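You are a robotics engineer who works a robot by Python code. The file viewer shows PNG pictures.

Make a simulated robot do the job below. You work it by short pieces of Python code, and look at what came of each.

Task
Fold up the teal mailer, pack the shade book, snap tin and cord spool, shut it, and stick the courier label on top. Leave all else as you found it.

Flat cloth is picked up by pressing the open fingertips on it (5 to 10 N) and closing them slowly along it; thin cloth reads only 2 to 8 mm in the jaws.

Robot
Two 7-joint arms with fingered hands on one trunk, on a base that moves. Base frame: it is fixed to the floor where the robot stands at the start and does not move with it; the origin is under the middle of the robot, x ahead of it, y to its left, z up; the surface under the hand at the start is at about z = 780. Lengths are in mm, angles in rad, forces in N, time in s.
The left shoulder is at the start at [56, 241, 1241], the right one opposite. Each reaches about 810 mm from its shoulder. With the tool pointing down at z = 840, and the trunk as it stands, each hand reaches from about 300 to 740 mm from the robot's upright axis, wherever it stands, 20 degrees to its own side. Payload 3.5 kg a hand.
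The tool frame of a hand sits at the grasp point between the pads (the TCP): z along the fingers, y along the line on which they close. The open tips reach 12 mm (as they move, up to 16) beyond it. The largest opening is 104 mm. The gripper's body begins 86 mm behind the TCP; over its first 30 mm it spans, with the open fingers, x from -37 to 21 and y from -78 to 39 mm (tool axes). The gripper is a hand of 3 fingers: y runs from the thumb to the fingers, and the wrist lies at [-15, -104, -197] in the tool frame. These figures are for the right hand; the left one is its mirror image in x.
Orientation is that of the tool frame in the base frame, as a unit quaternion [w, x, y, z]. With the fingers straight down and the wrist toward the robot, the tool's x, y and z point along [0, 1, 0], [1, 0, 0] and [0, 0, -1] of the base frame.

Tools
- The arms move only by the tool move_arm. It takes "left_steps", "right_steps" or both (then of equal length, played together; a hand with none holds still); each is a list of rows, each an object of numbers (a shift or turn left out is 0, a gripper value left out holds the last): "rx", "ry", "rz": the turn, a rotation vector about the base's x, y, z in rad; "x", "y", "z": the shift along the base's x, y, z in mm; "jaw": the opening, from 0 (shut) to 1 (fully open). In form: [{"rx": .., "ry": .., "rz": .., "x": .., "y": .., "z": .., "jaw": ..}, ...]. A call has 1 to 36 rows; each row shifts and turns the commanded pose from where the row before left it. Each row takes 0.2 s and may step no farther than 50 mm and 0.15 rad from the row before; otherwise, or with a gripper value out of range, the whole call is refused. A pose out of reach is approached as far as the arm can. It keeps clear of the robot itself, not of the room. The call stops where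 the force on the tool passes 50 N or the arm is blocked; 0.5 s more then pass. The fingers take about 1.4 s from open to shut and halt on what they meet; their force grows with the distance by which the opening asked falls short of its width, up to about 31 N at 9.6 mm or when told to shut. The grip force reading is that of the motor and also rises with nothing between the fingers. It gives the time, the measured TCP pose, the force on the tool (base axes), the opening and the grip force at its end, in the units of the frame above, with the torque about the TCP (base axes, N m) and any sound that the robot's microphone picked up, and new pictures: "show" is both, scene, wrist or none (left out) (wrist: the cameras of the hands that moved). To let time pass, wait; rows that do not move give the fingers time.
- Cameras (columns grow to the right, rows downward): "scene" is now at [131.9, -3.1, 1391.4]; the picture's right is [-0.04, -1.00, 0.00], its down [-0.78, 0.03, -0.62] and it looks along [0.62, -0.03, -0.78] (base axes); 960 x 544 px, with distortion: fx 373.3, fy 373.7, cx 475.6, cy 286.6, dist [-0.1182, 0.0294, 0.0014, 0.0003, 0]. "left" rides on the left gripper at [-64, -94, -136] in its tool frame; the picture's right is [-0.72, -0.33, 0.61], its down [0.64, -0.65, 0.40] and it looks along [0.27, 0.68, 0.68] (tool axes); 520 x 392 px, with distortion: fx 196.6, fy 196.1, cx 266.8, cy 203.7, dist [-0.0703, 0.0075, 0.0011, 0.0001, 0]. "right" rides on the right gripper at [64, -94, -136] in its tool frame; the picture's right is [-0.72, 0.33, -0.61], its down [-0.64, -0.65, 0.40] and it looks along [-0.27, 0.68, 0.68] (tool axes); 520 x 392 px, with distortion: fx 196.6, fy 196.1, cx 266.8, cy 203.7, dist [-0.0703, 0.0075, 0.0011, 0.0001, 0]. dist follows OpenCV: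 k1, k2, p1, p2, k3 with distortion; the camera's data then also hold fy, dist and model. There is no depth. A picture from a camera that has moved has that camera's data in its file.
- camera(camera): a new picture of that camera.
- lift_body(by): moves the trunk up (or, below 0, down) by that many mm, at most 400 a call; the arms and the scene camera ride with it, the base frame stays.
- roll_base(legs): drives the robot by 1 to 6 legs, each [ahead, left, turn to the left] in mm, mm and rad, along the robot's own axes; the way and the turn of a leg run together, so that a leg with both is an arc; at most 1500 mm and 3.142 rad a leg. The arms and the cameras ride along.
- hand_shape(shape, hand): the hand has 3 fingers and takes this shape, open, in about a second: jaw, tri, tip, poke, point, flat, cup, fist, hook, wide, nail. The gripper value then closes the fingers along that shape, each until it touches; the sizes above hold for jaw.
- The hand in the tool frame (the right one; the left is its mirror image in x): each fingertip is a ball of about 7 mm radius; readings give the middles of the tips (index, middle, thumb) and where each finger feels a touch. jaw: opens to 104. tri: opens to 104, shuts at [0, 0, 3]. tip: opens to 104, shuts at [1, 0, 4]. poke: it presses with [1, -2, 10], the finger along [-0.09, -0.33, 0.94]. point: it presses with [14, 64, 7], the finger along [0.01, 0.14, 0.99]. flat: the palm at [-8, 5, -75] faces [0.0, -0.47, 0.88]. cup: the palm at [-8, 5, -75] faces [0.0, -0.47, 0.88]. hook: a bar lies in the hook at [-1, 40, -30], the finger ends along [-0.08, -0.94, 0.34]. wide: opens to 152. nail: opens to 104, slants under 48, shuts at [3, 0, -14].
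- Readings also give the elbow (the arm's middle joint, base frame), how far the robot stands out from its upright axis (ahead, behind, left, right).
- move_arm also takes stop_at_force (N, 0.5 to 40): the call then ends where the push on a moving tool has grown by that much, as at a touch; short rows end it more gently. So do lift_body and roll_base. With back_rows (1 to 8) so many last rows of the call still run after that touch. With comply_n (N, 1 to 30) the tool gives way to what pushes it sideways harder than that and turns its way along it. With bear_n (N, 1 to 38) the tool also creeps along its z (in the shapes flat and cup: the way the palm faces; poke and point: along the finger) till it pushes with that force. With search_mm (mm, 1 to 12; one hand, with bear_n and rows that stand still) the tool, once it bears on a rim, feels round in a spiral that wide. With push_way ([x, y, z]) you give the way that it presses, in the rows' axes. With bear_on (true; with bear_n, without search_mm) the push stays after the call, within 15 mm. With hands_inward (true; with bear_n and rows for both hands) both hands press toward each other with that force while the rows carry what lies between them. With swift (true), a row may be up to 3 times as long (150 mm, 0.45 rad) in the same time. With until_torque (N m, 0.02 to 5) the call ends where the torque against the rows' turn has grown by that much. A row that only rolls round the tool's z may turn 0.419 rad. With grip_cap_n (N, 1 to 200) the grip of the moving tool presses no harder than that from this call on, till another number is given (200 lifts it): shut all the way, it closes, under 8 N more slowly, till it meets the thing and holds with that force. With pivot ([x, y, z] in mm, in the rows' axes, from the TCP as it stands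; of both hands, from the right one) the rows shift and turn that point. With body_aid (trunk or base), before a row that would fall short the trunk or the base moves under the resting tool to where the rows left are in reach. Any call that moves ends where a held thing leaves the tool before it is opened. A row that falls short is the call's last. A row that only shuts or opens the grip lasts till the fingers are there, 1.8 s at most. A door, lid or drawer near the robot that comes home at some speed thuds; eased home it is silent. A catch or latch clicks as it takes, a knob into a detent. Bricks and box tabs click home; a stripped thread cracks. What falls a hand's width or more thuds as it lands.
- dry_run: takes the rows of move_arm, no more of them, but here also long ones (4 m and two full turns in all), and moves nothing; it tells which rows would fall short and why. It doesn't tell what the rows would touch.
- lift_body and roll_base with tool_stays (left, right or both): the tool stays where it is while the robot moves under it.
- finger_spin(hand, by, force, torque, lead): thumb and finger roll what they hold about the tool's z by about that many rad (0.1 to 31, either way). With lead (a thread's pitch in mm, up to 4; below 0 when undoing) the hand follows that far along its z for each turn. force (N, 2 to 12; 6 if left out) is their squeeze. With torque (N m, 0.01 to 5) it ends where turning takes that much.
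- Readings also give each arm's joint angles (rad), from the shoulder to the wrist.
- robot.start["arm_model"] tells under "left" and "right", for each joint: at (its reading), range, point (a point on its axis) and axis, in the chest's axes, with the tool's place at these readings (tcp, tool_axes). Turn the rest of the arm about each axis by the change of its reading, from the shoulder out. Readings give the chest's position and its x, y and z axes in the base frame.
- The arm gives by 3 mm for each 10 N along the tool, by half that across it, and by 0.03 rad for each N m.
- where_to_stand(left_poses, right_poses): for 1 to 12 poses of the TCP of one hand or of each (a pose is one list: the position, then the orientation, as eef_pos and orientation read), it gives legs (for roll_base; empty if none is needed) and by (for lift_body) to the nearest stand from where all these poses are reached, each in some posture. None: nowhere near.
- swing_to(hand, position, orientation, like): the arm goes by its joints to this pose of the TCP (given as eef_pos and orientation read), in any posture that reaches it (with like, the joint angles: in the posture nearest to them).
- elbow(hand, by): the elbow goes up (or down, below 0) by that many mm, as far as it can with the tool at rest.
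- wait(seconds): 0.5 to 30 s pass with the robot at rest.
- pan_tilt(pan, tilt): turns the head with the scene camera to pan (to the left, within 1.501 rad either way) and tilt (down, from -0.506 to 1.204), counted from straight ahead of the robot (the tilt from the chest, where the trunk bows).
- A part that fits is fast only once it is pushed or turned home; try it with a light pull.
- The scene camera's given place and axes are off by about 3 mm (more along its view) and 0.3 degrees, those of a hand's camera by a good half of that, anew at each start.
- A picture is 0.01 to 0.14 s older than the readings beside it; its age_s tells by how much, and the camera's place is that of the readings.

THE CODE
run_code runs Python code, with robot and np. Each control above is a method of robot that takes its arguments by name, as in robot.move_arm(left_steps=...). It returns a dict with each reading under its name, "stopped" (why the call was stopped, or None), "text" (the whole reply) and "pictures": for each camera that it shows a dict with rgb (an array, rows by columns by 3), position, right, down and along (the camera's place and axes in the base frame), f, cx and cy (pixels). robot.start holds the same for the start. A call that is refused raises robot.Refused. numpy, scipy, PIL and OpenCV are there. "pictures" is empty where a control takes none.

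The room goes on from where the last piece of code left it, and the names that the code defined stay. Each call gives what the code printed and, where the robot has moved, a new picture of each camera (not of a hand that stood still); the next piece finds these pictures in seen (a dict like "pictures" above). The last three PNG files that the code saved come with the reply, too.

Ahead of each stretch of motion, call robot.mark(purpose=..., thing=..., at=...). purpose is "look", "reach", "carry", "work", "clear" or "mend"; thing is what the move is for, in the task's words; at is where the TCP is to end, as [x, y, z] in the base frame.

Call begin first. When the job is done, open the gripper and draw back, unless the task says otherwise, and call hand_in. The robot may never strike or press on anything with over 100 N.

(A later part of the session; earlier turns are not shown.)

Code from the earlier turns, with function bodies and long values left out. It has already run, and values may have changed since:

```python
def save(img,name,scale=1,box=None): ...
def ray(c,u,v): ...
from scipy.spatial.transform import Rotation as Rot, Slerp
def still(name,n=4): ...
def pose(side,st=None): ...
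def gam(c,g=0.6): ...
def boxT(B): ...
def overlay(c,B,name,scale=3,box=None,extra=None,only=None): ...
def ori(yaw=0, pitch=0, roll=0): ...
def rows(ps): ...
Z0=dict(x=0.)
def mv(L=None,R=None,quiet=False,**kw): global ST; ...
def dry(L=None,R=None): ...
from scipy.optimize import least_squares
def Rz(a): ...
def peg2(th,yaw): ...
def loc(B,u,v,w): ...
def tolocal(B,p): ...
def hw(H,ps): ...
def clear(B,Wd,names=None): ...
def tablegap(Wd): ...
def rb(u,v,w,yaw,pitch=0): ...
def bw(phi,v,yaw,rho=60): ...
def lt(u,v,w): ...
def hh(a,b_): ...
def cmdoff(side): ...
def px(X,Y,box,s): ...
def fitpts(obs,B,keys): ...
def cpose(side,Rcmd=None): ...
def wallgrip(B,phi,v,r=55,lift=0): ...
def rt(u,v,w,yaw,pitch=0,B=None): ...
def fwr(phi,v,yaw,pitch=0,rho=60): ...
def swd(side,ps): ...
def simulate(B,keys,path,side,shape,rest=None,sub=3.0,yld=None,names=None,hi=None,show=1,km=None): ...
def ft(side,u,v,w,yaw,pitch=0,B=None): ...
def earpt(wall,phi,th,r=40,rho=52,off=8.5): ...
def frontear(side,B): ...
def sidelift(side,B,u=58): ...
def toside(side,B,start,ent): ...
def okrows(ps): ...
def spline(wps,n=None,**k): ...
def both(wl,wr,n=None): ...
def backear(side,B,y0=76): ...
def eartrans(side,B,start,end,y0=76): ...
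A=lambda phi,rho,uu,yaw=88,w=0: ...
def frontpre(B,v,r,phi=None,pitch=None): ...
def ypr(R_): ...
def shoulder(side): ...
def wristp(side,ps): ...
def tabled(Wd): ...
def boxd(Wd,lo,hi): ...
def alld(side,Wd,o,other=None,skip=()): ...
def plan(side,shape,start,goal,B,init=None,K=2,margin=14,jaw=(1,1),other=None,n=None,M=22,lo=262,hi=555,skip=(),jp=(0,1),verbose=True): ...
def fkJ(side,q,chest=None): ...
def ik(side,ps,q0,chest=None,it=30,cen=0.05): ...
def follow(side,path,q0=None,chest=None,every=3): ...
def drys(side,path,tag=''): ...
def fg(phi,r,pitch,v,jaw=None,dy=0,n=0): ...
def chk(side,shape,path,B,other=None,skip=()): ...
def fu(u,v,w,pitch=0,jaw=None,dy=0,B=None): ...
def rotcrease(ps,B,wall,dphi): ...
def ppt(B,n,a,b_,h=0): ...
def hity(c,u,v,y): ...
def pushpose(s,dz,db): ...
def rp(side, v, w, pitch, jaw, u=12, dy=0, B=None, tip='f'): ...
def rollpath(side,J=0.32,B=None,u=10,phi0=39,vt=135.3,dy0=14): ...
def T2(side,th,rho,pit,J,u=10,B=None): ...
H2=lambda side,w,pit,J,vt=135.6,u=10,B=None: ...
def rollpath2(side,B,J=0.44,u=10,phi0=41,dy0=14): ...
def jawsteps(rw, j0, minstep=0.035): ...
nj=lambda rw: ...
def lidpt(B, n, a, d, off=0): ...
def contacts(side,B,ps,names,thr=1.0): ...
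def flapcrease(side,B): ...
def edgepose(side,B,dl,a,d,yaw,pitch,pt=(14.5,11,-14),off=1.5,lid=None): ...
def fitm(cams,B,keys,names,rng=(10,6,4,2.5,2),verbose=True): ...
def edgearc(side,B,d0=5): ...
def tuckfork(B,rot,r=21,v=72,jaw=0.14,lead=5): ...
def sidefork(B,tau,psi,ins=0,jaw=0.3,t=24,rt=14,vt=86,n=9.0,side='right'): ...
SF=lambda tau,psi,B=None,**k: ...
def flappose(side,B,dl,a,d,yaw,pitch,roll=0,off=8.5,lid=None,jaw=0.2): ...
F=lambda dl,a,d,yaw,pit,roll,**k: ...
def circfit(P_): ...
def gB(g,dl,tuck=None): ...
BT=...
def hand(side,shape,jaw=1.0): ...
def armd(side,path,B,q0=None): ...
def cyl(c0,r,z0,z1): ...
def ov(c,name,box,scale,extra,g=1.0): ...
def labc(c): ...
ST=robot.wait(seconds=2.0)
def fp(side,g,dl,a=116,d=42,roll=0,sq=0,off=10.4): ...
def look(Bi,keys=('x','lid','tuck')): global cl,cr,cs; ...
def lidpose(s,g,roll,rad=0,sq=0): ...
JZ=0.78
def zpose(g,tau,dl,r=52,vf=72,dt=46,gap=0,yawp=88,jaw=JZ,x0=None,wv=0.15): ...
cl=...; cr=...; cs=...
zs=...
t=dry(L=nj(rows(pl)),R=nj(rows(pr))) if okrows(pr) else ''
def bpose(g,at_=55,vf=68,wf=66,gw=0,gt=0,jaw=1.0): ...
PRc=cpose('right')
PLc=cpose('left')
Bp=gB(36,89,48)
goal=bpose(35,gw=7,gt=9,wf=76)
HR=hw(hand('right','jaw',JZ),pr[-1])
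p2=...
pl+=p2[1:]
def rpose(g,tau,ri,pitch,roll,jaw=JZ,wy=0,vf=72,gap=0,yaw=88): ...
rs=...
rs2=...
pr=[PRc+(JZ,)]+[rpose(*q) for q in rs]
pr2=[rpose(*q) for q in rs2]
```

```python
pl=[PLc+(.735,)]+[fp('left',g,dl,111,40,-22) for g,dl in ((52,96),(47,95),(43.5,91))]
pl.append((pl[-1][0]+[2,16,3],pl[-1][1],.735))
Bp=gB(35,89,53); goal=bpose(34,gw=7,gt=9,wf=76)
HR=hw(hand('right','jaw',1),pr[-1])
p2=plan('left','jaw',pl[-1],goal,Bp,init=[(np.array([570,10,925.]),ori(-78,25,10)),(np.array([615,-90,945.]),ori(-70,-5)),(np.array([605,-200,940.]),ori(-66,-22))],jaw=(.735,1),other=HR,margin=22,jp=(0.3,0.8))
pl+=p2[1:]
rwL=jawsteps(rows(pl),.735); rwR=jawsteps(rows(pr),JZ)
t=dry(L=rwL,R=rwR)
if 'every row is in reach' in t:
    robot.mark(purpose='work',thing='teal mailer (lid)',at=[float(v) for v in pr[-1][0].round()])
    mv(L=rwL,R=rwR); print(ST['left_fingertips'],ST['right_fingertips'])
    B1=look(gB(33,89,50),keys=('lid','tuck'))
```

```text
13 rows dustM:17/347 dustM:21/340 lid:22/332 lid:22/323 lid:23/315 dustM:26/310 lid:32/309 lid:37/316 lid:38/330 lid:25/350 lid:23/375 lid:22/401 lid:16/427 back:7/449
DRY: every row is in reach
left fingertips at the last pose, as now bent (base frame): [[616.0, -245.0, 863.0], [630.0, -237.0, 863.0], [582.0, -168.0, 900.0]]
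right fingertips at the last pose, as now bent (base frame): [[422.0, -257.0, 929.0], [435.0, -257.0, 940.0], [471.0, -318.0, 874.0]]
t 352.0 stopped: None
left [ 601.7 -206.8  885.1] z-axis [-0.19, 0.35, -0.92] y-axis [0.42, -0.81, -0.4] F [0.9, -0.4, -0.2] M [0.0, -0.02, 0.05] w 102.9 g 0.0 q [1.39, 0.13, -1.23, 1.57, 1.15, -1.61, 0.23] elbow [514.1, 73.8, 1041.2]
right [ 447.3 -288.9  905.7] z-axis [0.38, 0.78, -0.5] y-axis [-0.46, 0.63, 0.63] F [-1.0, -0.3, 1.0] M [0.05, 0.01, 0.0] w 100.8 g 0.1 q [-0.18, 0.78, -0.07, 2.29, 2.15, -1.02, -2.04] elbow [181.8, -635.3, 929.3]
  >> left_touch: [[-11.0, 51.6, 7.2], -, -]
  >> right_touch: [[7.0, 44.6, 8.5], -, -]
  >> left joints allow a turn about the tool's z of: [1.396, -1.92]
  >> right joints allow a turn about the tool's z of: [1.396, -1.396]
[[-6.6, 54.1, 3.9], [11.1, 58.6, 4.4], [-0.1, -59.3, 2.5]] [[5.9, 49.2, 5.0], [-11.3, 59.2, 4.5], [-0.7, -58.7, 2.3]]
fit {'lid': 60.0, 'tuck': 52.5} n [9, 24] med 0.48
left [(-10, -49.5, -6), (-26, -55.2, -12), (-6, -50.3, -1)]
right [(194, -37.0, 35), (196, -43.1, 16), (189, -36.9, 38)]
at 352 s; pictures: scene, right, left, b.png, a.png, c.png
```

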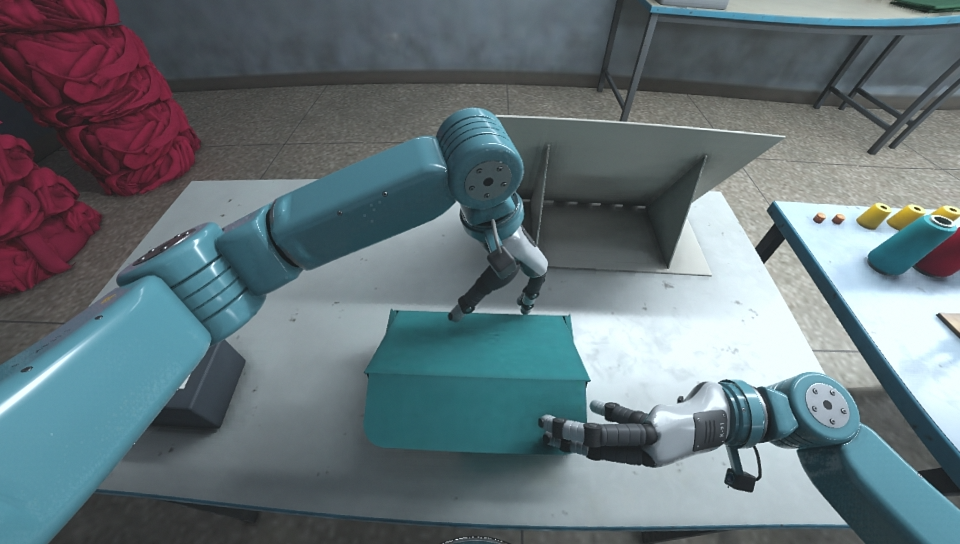

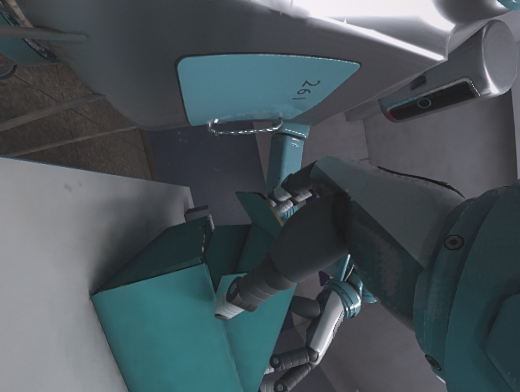

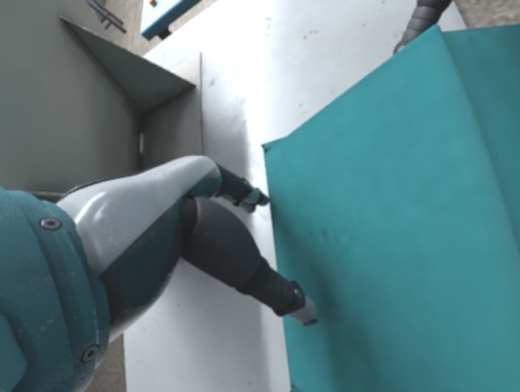

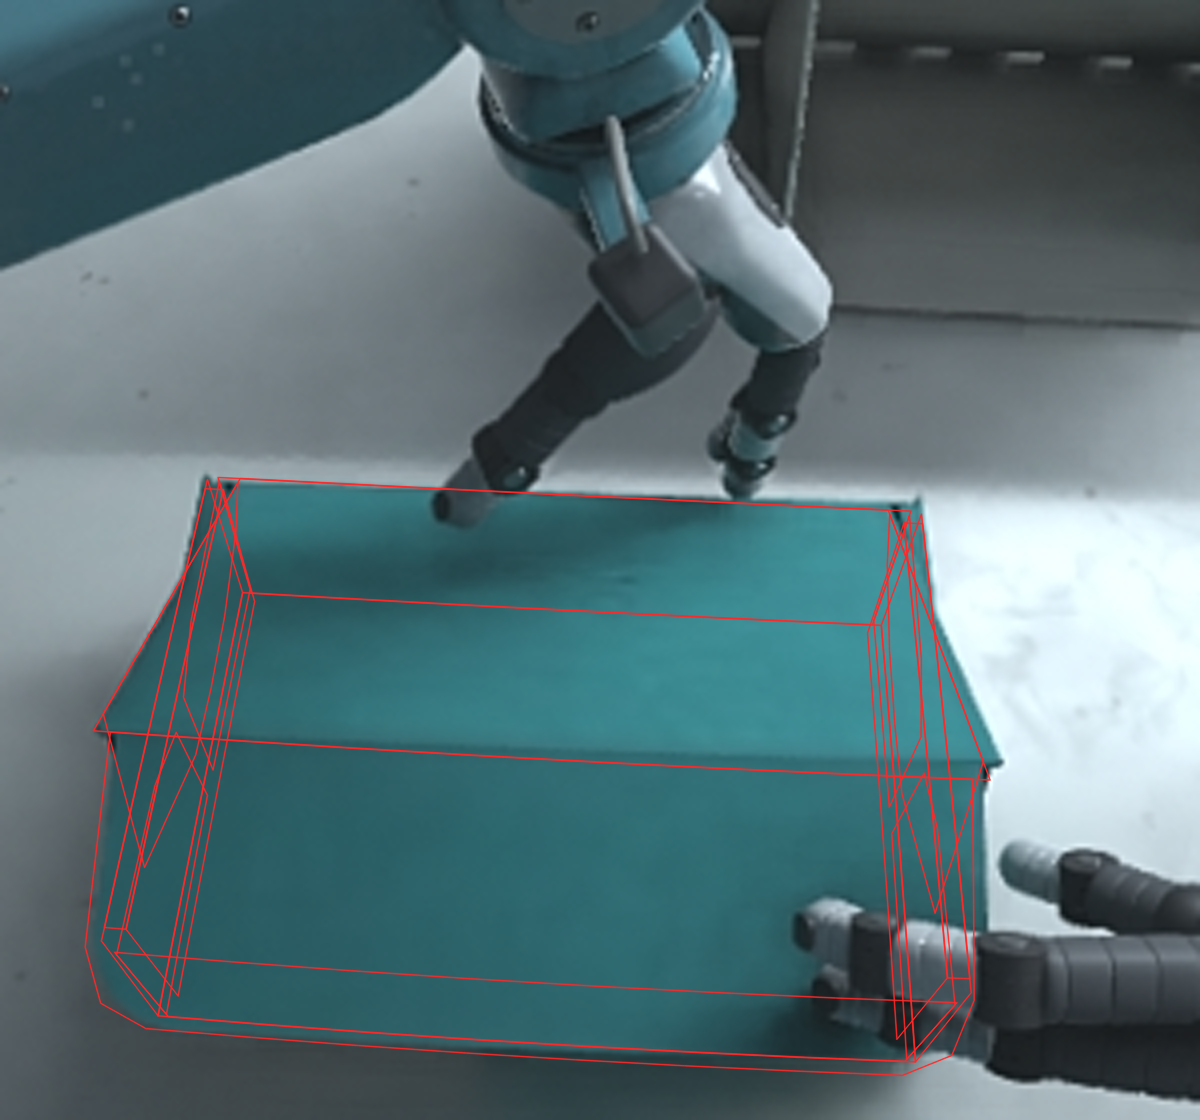

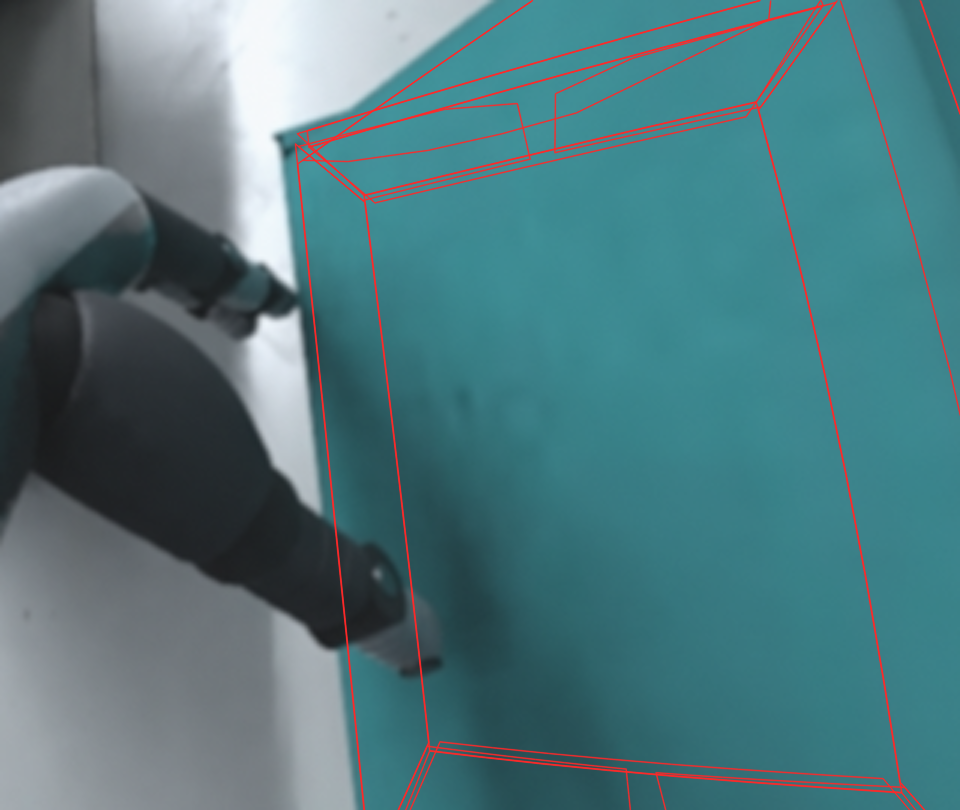

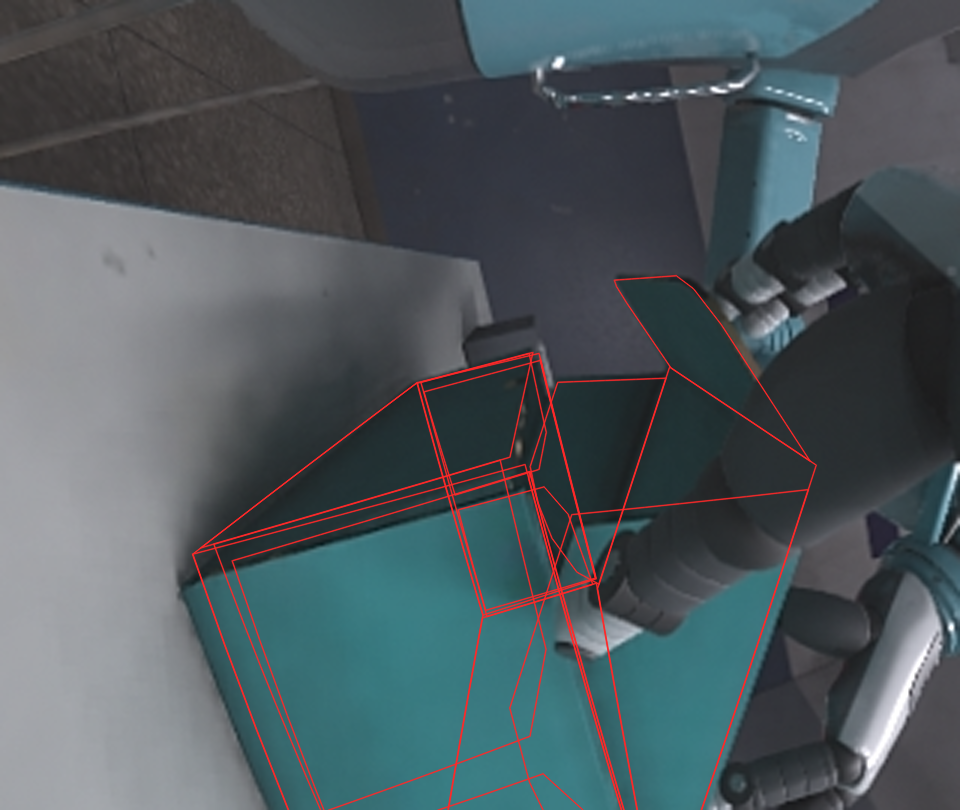

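```python
Bi=dict(B1); Bi.update(x=530,y=-185.5,yaw=178)
B1=fitm([cs,cr,cl],Bi,['x','y','yaw','lid','tuck'],['lid','tuck','outP','outM','dustM'],rng=(4,3,2.5,2))
overlay(cs,B1,'b.png',4,(340,250,640,470),only=['lid','tuck','outP','outM','front']); overlay(cl,B1,'a.png',2,only=['lid','tuck','outP','topP','back']); overlay(cr,B1,'c.png',3,(60,150,360,392),only=['lid','tuck','outP','front','dustM','dustP'])
def tipsloc(s,B):
    p,R_=pose(s); tc=[t for t in (ST.get(s+'_touch') or []) if t is not None]
    return np.array([tolocal(B,p+R_@np.array(t)) for t in ST[s+'_fingertips']+tc]).round(1)
print(tipsloc('left',B1)); print(tipsloc('right',B1))
```

```text
fit {'x': 524.8, 'y': -184.6, 'yaw': 177.4, 'lid': 58.4, 'tuck': 54.4} n [16, 20, 2] med 0.28
[[ -96.2   63.6   77.4]
 [-113.4   58.    74.9]
 [ -49.9  -29.2  123.9]
 [ -90.6   62.7   75.4]]
[[ 99.8  74.1 147.9]
 [ 91.1  68.  164.8]
 [ 42.6 141.4  85.6]
 [ 97.2  74.1 142.7]]
at 352 s; pictures: b.png, a.png, c.png
```

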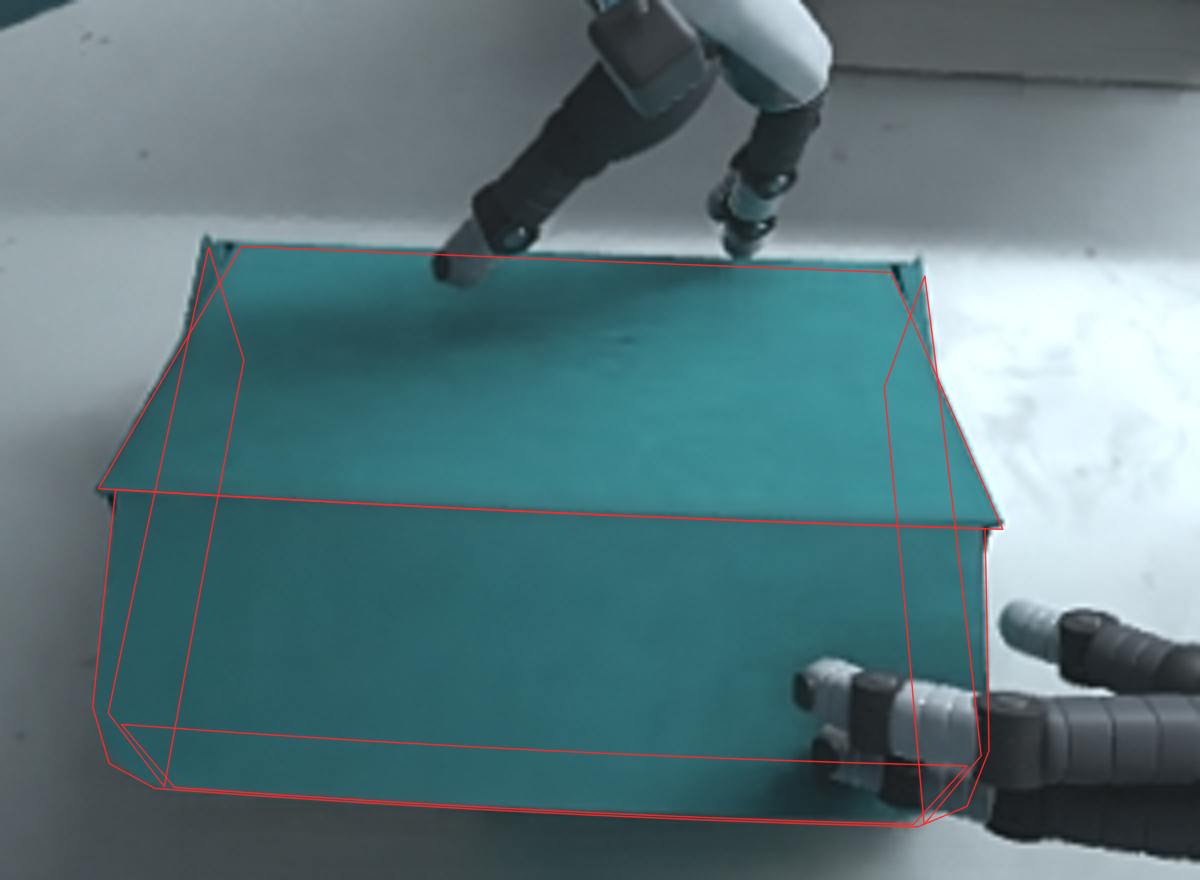

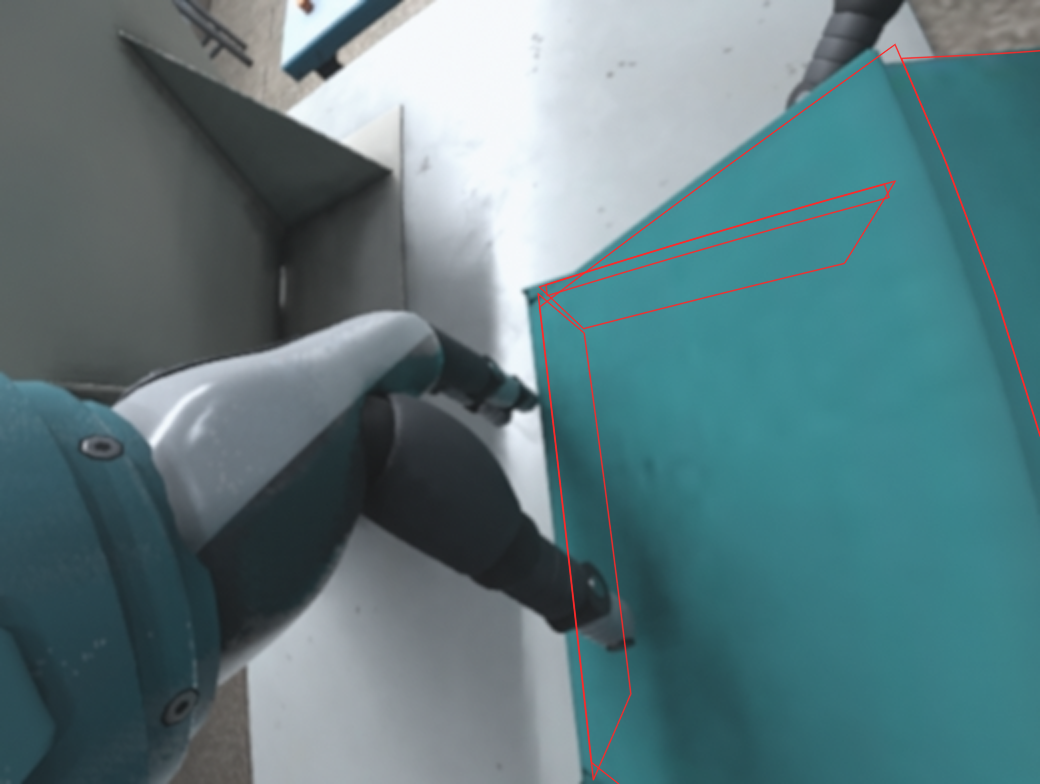

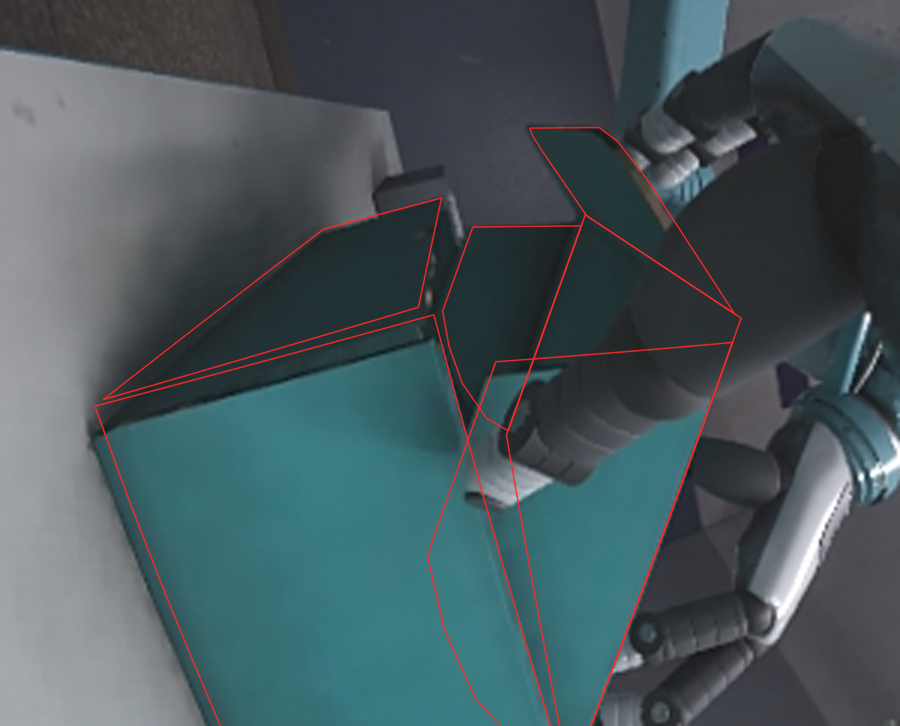

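```python
obs=[(cr,px(428,342,(60,150),3),lambda B:loc(B,82,127,79)),(cr,px(92,442,(60,150),3),lambda B:loc(B,82,127,-1.5)),
     (cl,px(525,291,(0,0),2),lambda B:loc(B,-83.5,127,79)),(cl,px(873,50,(0,0),2),lambda B:lidpt(B,'lid',159.4,114,1.5)),
     (cs,px(207,236,(340,250),4),lambda B:loc(B,-83.5,-127,79)),(cs,px(921,257,(340,250),4),lambda B:loc(B,-83.5,127,79)),
     (cs,px(97,489,(340,250),4),lambda B:lidpt(B,'lid',159.4,-114,1.5)),(cs,px(1002,524,(340,250),4),lambda B:lidpt(B,'lid',159.4,114,1.5)),
     (cs,px(170,790,(340,250),4),lambda B:lidpt(B,'tuck',71,-91,0)),(cr,px(530,129,(60,150),3),lambda B:lidpt(B,'tuck',71,-93,0))]
def rdist(c,uv,P):
    d=ray(c,*uv); d=d[1] if isinstance(d,tuple) else d; d=d/np.linalg.norm(d); e=P-c['position']; return e-d*(e@d)
def tw(s,i=0): p,R_=pose(s); return p+R_@np.array(ST[s+'_touch'][i])
def res(x,out=False):
    B=dict(B1); B.update(zip(['x','y','yaw','lid','tuck','back'],x)); o=boxT(B)
    r_=[rdist(c,uv,f(B))*(0.5 if c is cs else 1) for c,uv,f in obs]
    t1=(o['back'][0].T@(tw('left')-o['back'][1]))[2]+1.5; t2=(o['tuck'][0].T@(tw('right')-o['tuck'][1]))[2]+1.5
    if out: print([round(float(np.linalg.norm(q)),1) for q in r_],round(t1,1),round(t2,1)); return B
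    return np.r_[np.concatenate(r_),t1,t2,(x[5]-89)*1.0]
s=least_squares(res,[530,-185,177.5,59,52,89]); print(s.x.round(1)); B1=res(s.x,True)
print(tipsloc('left',B1)); print(tipsloc('right',B1))
for s_,n in (('left','lid'),('right','tuck')):
    p,R_=pose(s_); o=boxT(B1)[n]; print(s_,[((o[0].T@(p+R_@np.array(t)-o[1]))*[-1,1,-1]-[159.6 if n=='lid' else 319,0,0]).round(1) for t in ST[s_+'_fingertips']])
```

```text
[ 529.3 -184.9  178.3   59.3   51.7   89.3]
[3.7, 0.8, 0.8, 1.2, 0.8, 0.5, 0.9, 1.3, 0.4, 1.3] -0.6 1.1
[[ -90.7   64.9   77.4]
 [-108.1   59.6   74.9]
 [ -45.9  -28.5  123.9]
 [ -85.1   63.9   75.4]]
[[105.4  72.4 147.9]
 [ 96.6  66.5 164.8]
 [ 49.2 140.6  85.6]
 [102.8  72.5 142.7]]
left [array([-6.7, 64.9,  3.8]), array([-22.8,  59.6,  10.8]), array([ 55.8, -28.5,  20.2])]
right [array([53.5, 72.4,  6.2]), array([39.4, 66.5, 19. ]), array([ 22.4, 140.6, -71.8])]
at 352 s; pictures: none, as the robot has not moved
```

```python
BT.update(x=B1['x'],y=B1['y'],yaw=B1['yaw'],back=B1['back'])
PRc=cpose('right'); PLc=cpose('left'); print(PRc[0],pose('right')[0],PLc[0],pose('left')[0])
def rpose(g,tau,ri,pitch,roll,wy=0,vf=72.4,gap=0,yaw=86.5):
    B=gB(g,89,tau); ax=Rz(B['yaw'])@np.array([0,1.,0]); I_,M_=[np.array(t) for t in ST['right_fingertips'][:2]]
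    R_=Rz(wy)@Rot.from_rotvec(ax*np.radians(roll)).as_matrix()@ori(B['yaw']-180+yaw,pitch)
    n_=-boxT(B)['tuck'][0][:,2]; dm=(R_@(M_-I_))@n_
    return (lidpt(B,'tuck',ri,vf,7.0+gap-min(dm,0))-R_@I_,R_,1.0)
def lthumb(g,off=10.5,dx=1.0):
    p,R_=L0; th=tolocal(BT,p+R_@np.array(ST['left_fingertips'][2])+[dx,0,0]); H_=tolocal(BT,lidpt(BT,'lid',0,0))
    du,dw=th[0]-H_[0],th[2]-H_[2]; g=np.radians(g)
    return (p+[dx,0,-(dw-(off+du*np.sin(g))/np.cos(g))],R_,1.0)
L0=PLc
p0=rpose(31.4,51.7,53.5,50,37,5); print(p0[0],ypr(p0[1]),ypr(PRc[1]))
rs=[(31.2,53,53.7,49,38,5),(31,56,54,48,39,5),(30.5,62,54,47,41,5),(30,71,54,45.5,43,6),(29.5,81,53,43.5,45,7),(29,91,52,41.5,46,8),(28.5,100,51,39.5,46,9),(28,107,50,38,46,10)]
rs2=[(24.5,107,49.5,36.5,46,10),(21,106,49,35,46,10)]
pr=[PRc]+[rpose(*q) for q in rs]; pr2=[rpose(*q) for q in rs2]
for q,p in zip(rs+rs2,pr[1:]+pr2):
    B=gB(q[0],89,q[1]); W=hw(hand('right','jaw',1),p); print(q,p[0].round(),contacts('right',B,p,['tuck','lid','outP','front']),swd('right',p),'table',round(tabled(W).min()))
pl=[PLc,(PLc[0]+[1,0,-4],PLc[1])]+[lthumb(q[0]) for q in rs[1:]]; print([p[0].round(1).tolist() for p in pl])
dry(L=nj(rows(pl)),R=nj(rows(pr+pr2)))
```

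```text
[ 447.3 -288.9  905.7] [ 447.3 -288.9  905.7] [ 601.7 -206.8  885.1] [ 601.7 -206.8  885.1]
[ 447.2 -288.4  906. ] [ 88.9  52.6 -36.9] [ 89.3  51.6 -36.8]
(31.2, 53, 53.7, 49, 38, 5) [ 447. -289.  905.] tuck:6.8#13(a216,d-46) lid:36.1#0(a199,d-47) outP:7.7#25(a-209,d96) front:31.8#25(a-325,d27) 292 table 66
(31, 56, 54, 48, 39, 5) [ 447. -290.  902.] tuck:6.8#13(a216,d-47) lid:35.7#0(a198,d-47) outP:8.4#25(a-208,d94) front:32.4#26(a-329,d33) 291 table 64
(30.5, 62, 54, 47, 41, 5) [ 449. -290.  897.] tuck:6.9#13(a215,d-47) lid:34.3#0(a194,d-47) outP:9.0#25(a-205,d90) front:33.8#26(a-324,d34) 292 table 58
(30, 71, 54, 45.5, 43, 6) [ 454. -291.  889.] tuck:6.9#13(a214,d-47) lid:32.2#0(a187,d-47) outP:9.8#25(a-200,d84) front:36.9#27(a-323,d39) 297 table 52
(29.5, 81, 53, 43.5, 45, 7) [ 460. -291.  883.] tuck:4.9#0(a195,d-47) lid:29.3#0(a178,d-47) outP:11.4#25(a-192,d80) front:41.6#28(a-324,d44) 301 table 47
(29, 91, 52, 41.5, 46, 8) [ 468. -292.  877.] tuck:1.8#0(a193,d-48) lid:26.7#1(a176,d-43) outP:12.9#25(a-185,d76) front:35.7#13(a-360,d-47) 304 table 44
(28.5, 100, 51, 39.5, 46, 9) [ 474. -293.  874.] tuck:-0.9#0(a192,d-48) lid:22.6#9(a186,d6) outP:14.5#25(a-179,d73) front:30.1#13(a-355,d-47) 306 table 45
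(28, 107, 50, 38, 46, 10) [ 477. -294.  872.] tuck:-0.9#0(a191,d-48) lid:18.8#9(a182,d6) outP:15.4#25(a-175,d72) front:27.5#13(a-352,d-47) 307 table 47
(24.5, 107, 49.5, 36.5, 46, 10) [ 474. -294.  864.] tuck:-0.9#0(a191,d-49) lid:17.8#9(a183,d5) outP:17.4#25(a-179,d65) front:18.3#13(a-343,d-48) 305 table 41
(21, 106, 49, 35, 46, 10) [ 471. -295.  855.] tuck:-0.9#0(a191,d-49) lid:17.2#9(a184,d4) outP:19.2#25(a-183,d57) front:9.4#13(a-334,d-48) 303 table 36
[[601.7, -206.8, 885.1], [602.7, -206.8, 881.1], [602.7, -206.8, 872.7], [602.7, -206.8, 872.3], [602.7, -206.8, 871.8], [602.7, -206.8, 871.3], [602.7, -206.8, 870.8], [602.7, -206.8, 870.3], [602.7, -206.8, 869.9]]
DRY: every row is in reach
left fingertips at the last pose, as now bent (base frame): [[620.0, -252.0, 844.0], [637.0, -248.0, 842.0], [577.0, -157.0, 891.0]]
right fingertips at the last pose, as now bent (base frame): [[444.0, -256.0, 869.0], [451.0, -248.0, 886.0], [500.0, -339.0, 829.0]]
at 352 s; pictures: scene
```

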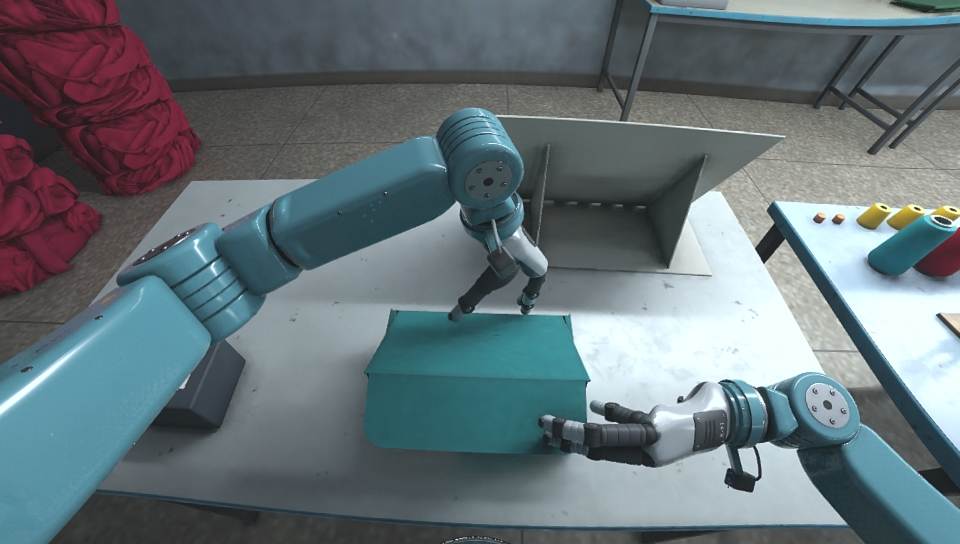

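```python
robot.mark(purpose='work',thing='teal mailer (tuck flap)',at=[float(v) for v in pr[-1][0].round()])
mv(L=nj(rows(pl))+[Z0]*2,R=nj(rows(pr))+[Z0]*2); print(ST['left_fingertips'],ST['right_fingertips'])
cl=still('left'); cs=still('scene'); cr=still('right')
B1=gB(28,89,107)
overlay(cs,B1,'b.png',4,(340,250,640,470),only=['lid','tuck','outP','outM','front']); overlay(cr,B1,'c.png',4,(60,130,330,392),only=['lid','tuck','outP','front']); save(gam(cr)['rgb'],'a.png',4,(60,130,330,392))
print(tipsloc('left',B1)); print(tipsloc('right',B1))
```

```text
t 354.5 stopped: None
left [ 605.4 -207.4  869.7] z-axis [-0.19, 0.34, -0.92] y-axis [0.43, -0.81, -0.39] F [5.0, -1.6, 0.2] M [-0.08, -0.12, 0.25] w 101.5 g 0.1 q [1.38, 0.14, -1.26, 1.57, 1.13, -1.57, 0.23] elbow [513.7, 77.1, 1037.5]
right [ 474.  -292.8  872.5] z-axis [0.49, 0.7, -0.52] y-axis [-0.53, 0.72, 0.46] F [-4.3, 0.1, 1.3] M [0.07, -0.03, 0.17] w 101.6 g 0.1 q [-0.12, 0.78, -0.13, 2.24, 2.0, -0.99, -2.13] elbow [196.3, -628.6, 925.6]
  >> left_mean force: [4.98, -0.9, 1.21]
  >> left_touch: [[-10.2, 49.5, 3.9], -, -]
  >> right_mean force: [-4.51, 0.92, 1.67]
  >> right_touch: [[3.7, 45.9, 9.4], -, -]
  >> left joints allow a turn about the tool's z of: [1.396, -1.92]
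  >> right joints allow a turn about the tool's z of: [1.92, -1.396]
[[-5.4, 53.4, 3.7], [11.1, 58.6, 4.4], [-0.1, -59.3, 2.5]] [[5.9, 49.2, 5.0], [-11.3, 59.2, 4.5], [-0.2, -59.7, 1.9]]
[[ -95.9   64.2   62.9]
 [-112.4   59.9   60.1]
 [ -49.   -27.9  108. ]
 [ -89.9   63.5   64.2]]
[[ 80.7  72.  105.7]
 [ 74.5  64.2 122.9]
 [ 18.2 149.9  61.6]
 [ 75.3  71.  103.4]]
at 355 s; pictures: scene, right, left, b.png, c.png, a.png
```

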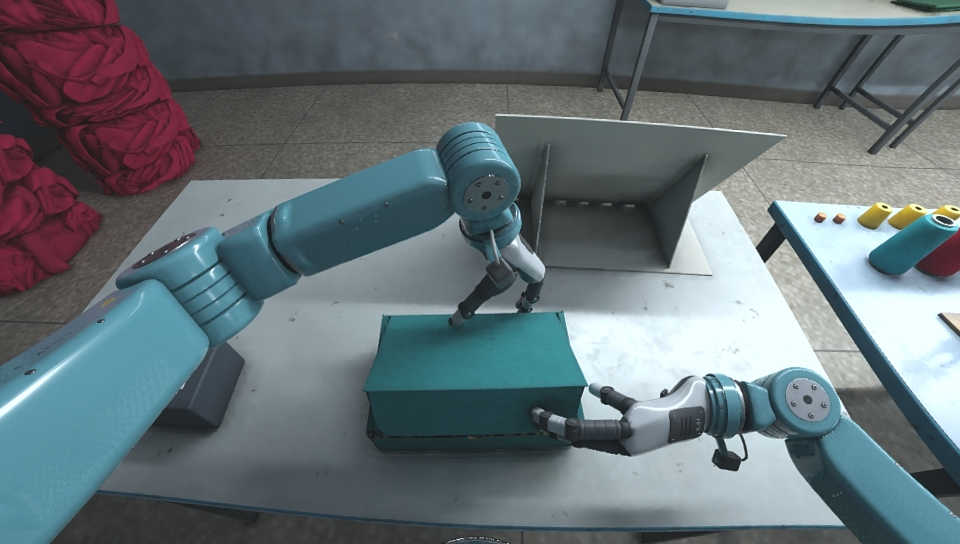

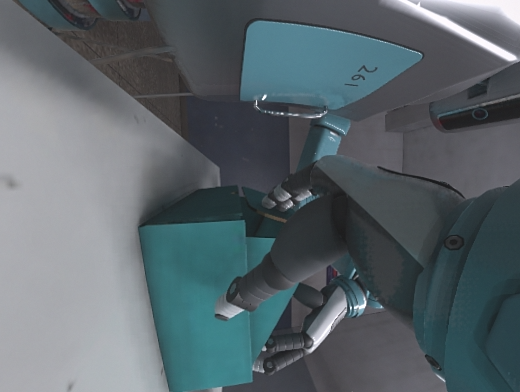

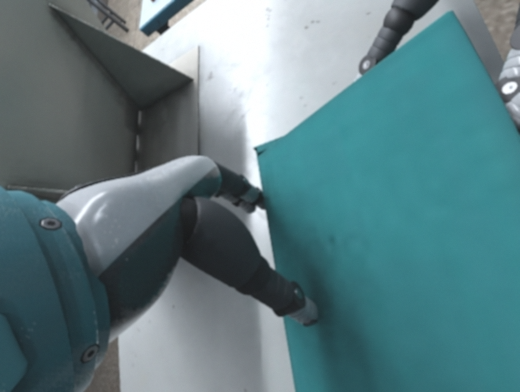

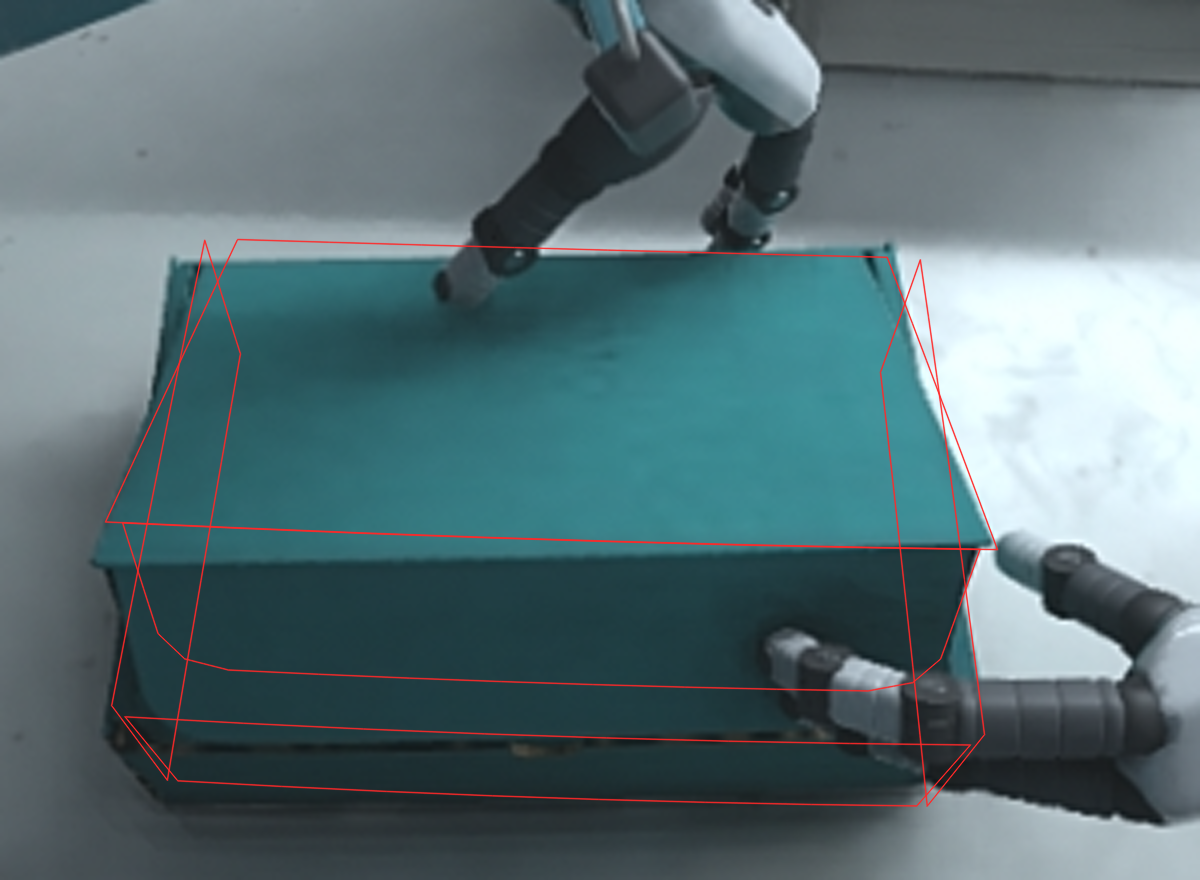

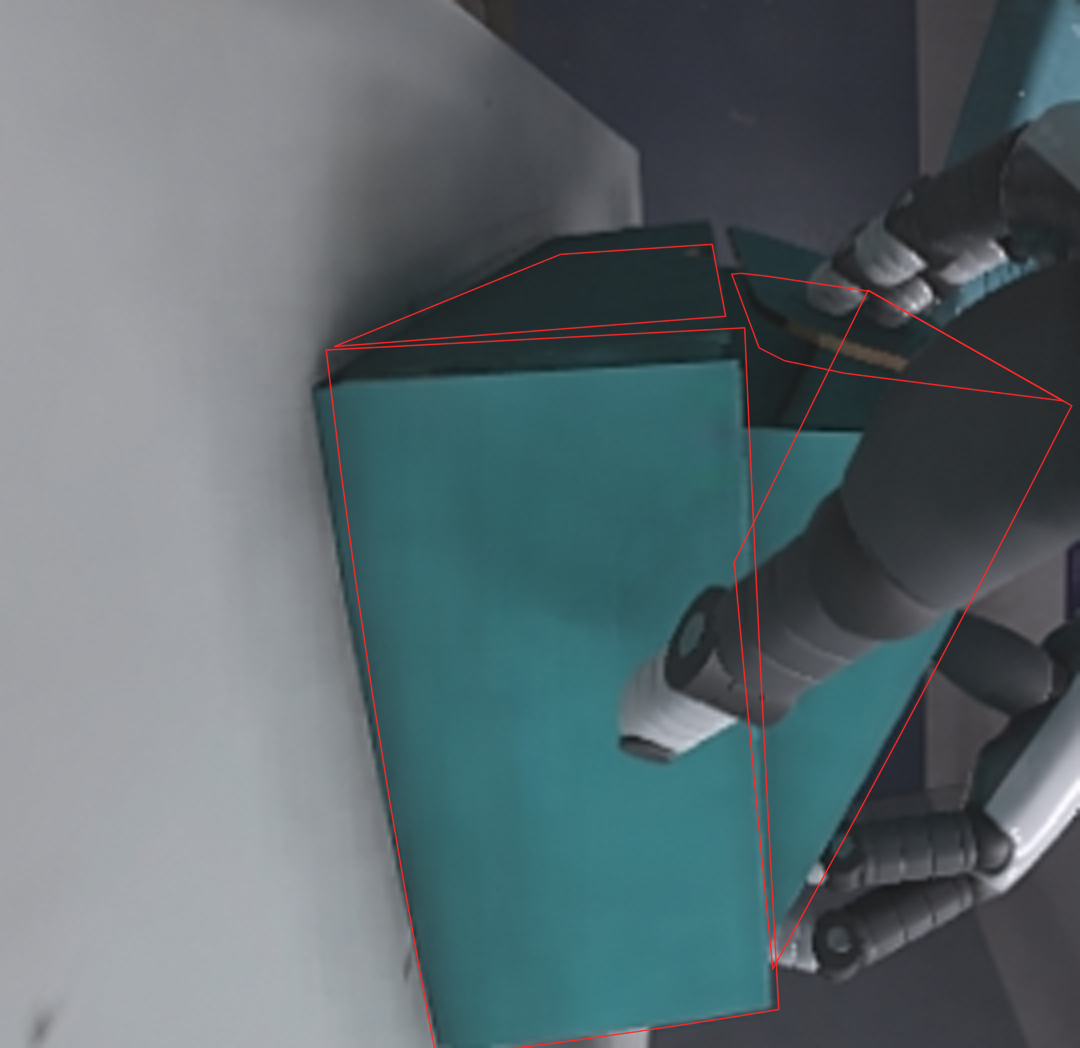

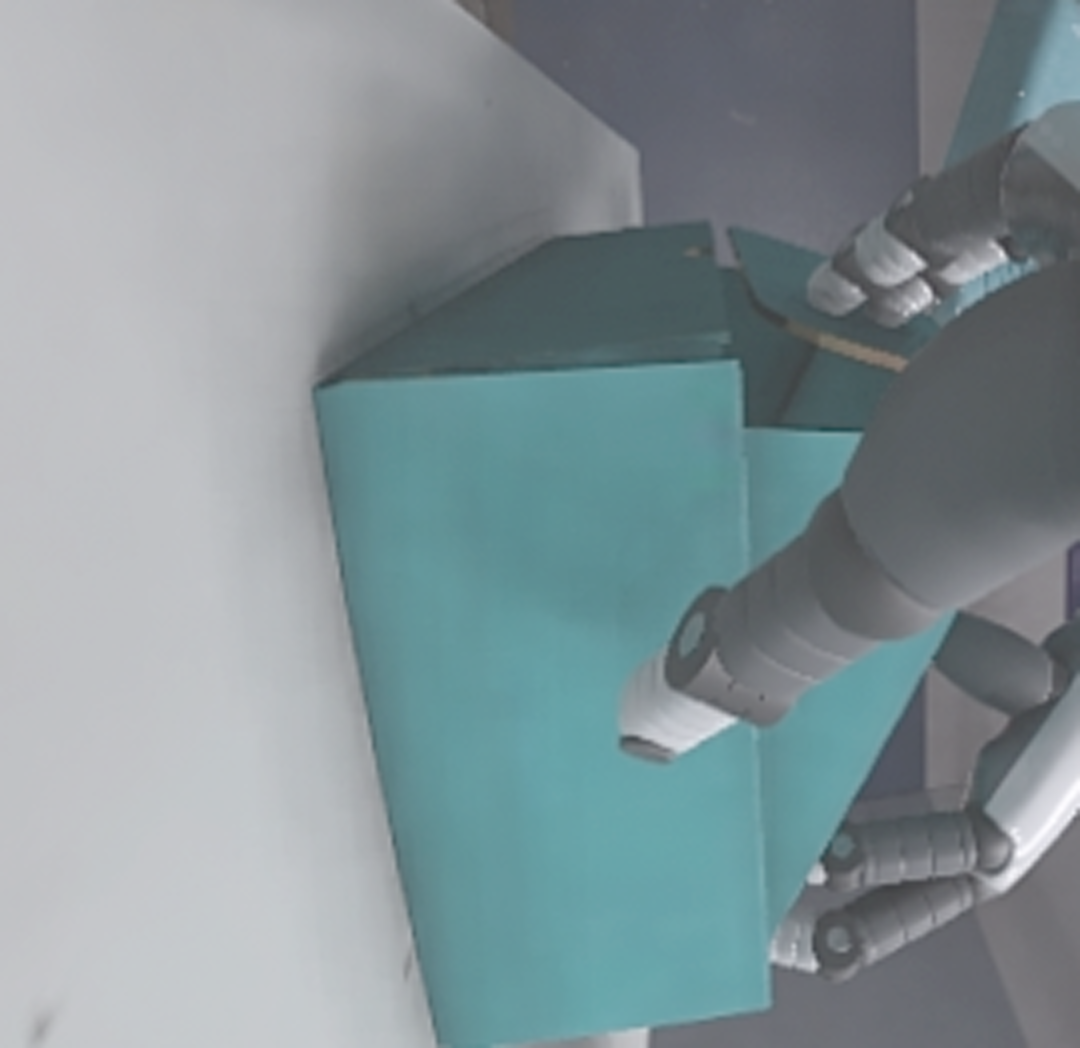

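```python
oR=(60,130); oS=(340,250)
obs=[(cr,px(738,362,oR,4),lambda B:loc(B,80,127,79)),(cr,px(315,387,oR,4),lambda B:loc(B,82,127,-1.5)),(cr,px(769,1003,oR,4),lambda B:loc(B,-82,127,79)),
     (cr,px(728,228,oR,4),lambda B:lidpt(B,'tuck',71,-93,1.5)),(cr,px(709,222,oR,4),lambda B:ppt(B,'front',156.5,-122,-1.5)),
     (cl,(255,148),lambda B:loc(B,-83.5,127,79)),(cl,(452,12),lambda B:lidpt(B,'lid',159.4,114,1.5)),
     (cs,px(173,257,oS,4),lambda B:loc(B,-83.5,-127,79)),(cs,px(890,243,oS,4),lambda B:loc(B,-83.5,127,79)),
     (cs,px(92,563,oS,4),lambda B:lidpt(B,'lid',159.4,-114,1.5)),(cs,px(994,545,oS,4),lambda B:lidpt(B,'lid',159.4,114,1.5))]
s=least_squares(res,[530,-180,181,63,98,89]); print(s.x.round(1)); B1=res(s.x,True); print('gamma',180-B1['back']-B1['lid'])
print(tipsloc('left',B1)); print(tipsloc('right',B1))
def rel():
    for s_,n in (('left','lid'),('right','tuck')):
        p,R_=pose(s_); o=boxT(B1)[n]; print(s_,[((o[0].T@(p+R_@np.array(t)-o[1]))*[-1,1,-1]-[159.6 if n=='lid' else 319,0,0]).round(1) for t in ST[s_+'_fingertips']])
    print('tuck tip',tolocal(B1,lidpt(B1,'tuck',71,0,1.5)).round(1),'wall top inner',tolocal(B1,ppt(B1,'front',156.5,0,1.5)).round(1))
rel()
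overlay(cs,B1,'b.png',4,(340,250,640,470),only=['lid','tuck','outP','outM','front']); overlay(cr,B1,'c.png',4,(60,130,330,392),only=['lid','tuck','outP','front'])
```

```text
[ 527.3 -181.7  181.7   64.4   96.4   89. ]
[3.0, 0.6, 2.9, 0.7, 0.8, 1.0, 2.9, 0.0, 1.5, 1.3, 1.0] -3.1 -0.1
gamma 26.59000466319236
[[ -93.7   73.2   62.9]
 [-110.4   69.9   60.1]
 [ -52.4  -21.7  108. ]
 [ -87.7   72.1   64.2]]
[[ 83.   70.2 105.7]
 [ 76.4  62.8 122.9]
 [ 25.4 151.7  61.6]
 [ 77.6  69.6 103.4]]
left [array([-15.8,  73.2,  -8.5]), array([-32.1,  69.9,  -3.5]), array([ 41.2, -21.7,  13.3])]
right [array([48.8, 70.2,  7.4]), array([30.4, 62.8,  7.1]), array([ 70.3, 151.7, -61.8])]
tuck tip [85.1  0.  82.8] wall top inner [82.5 -0.  74.5]
at 355 s; pictures: b.png, c.png
```

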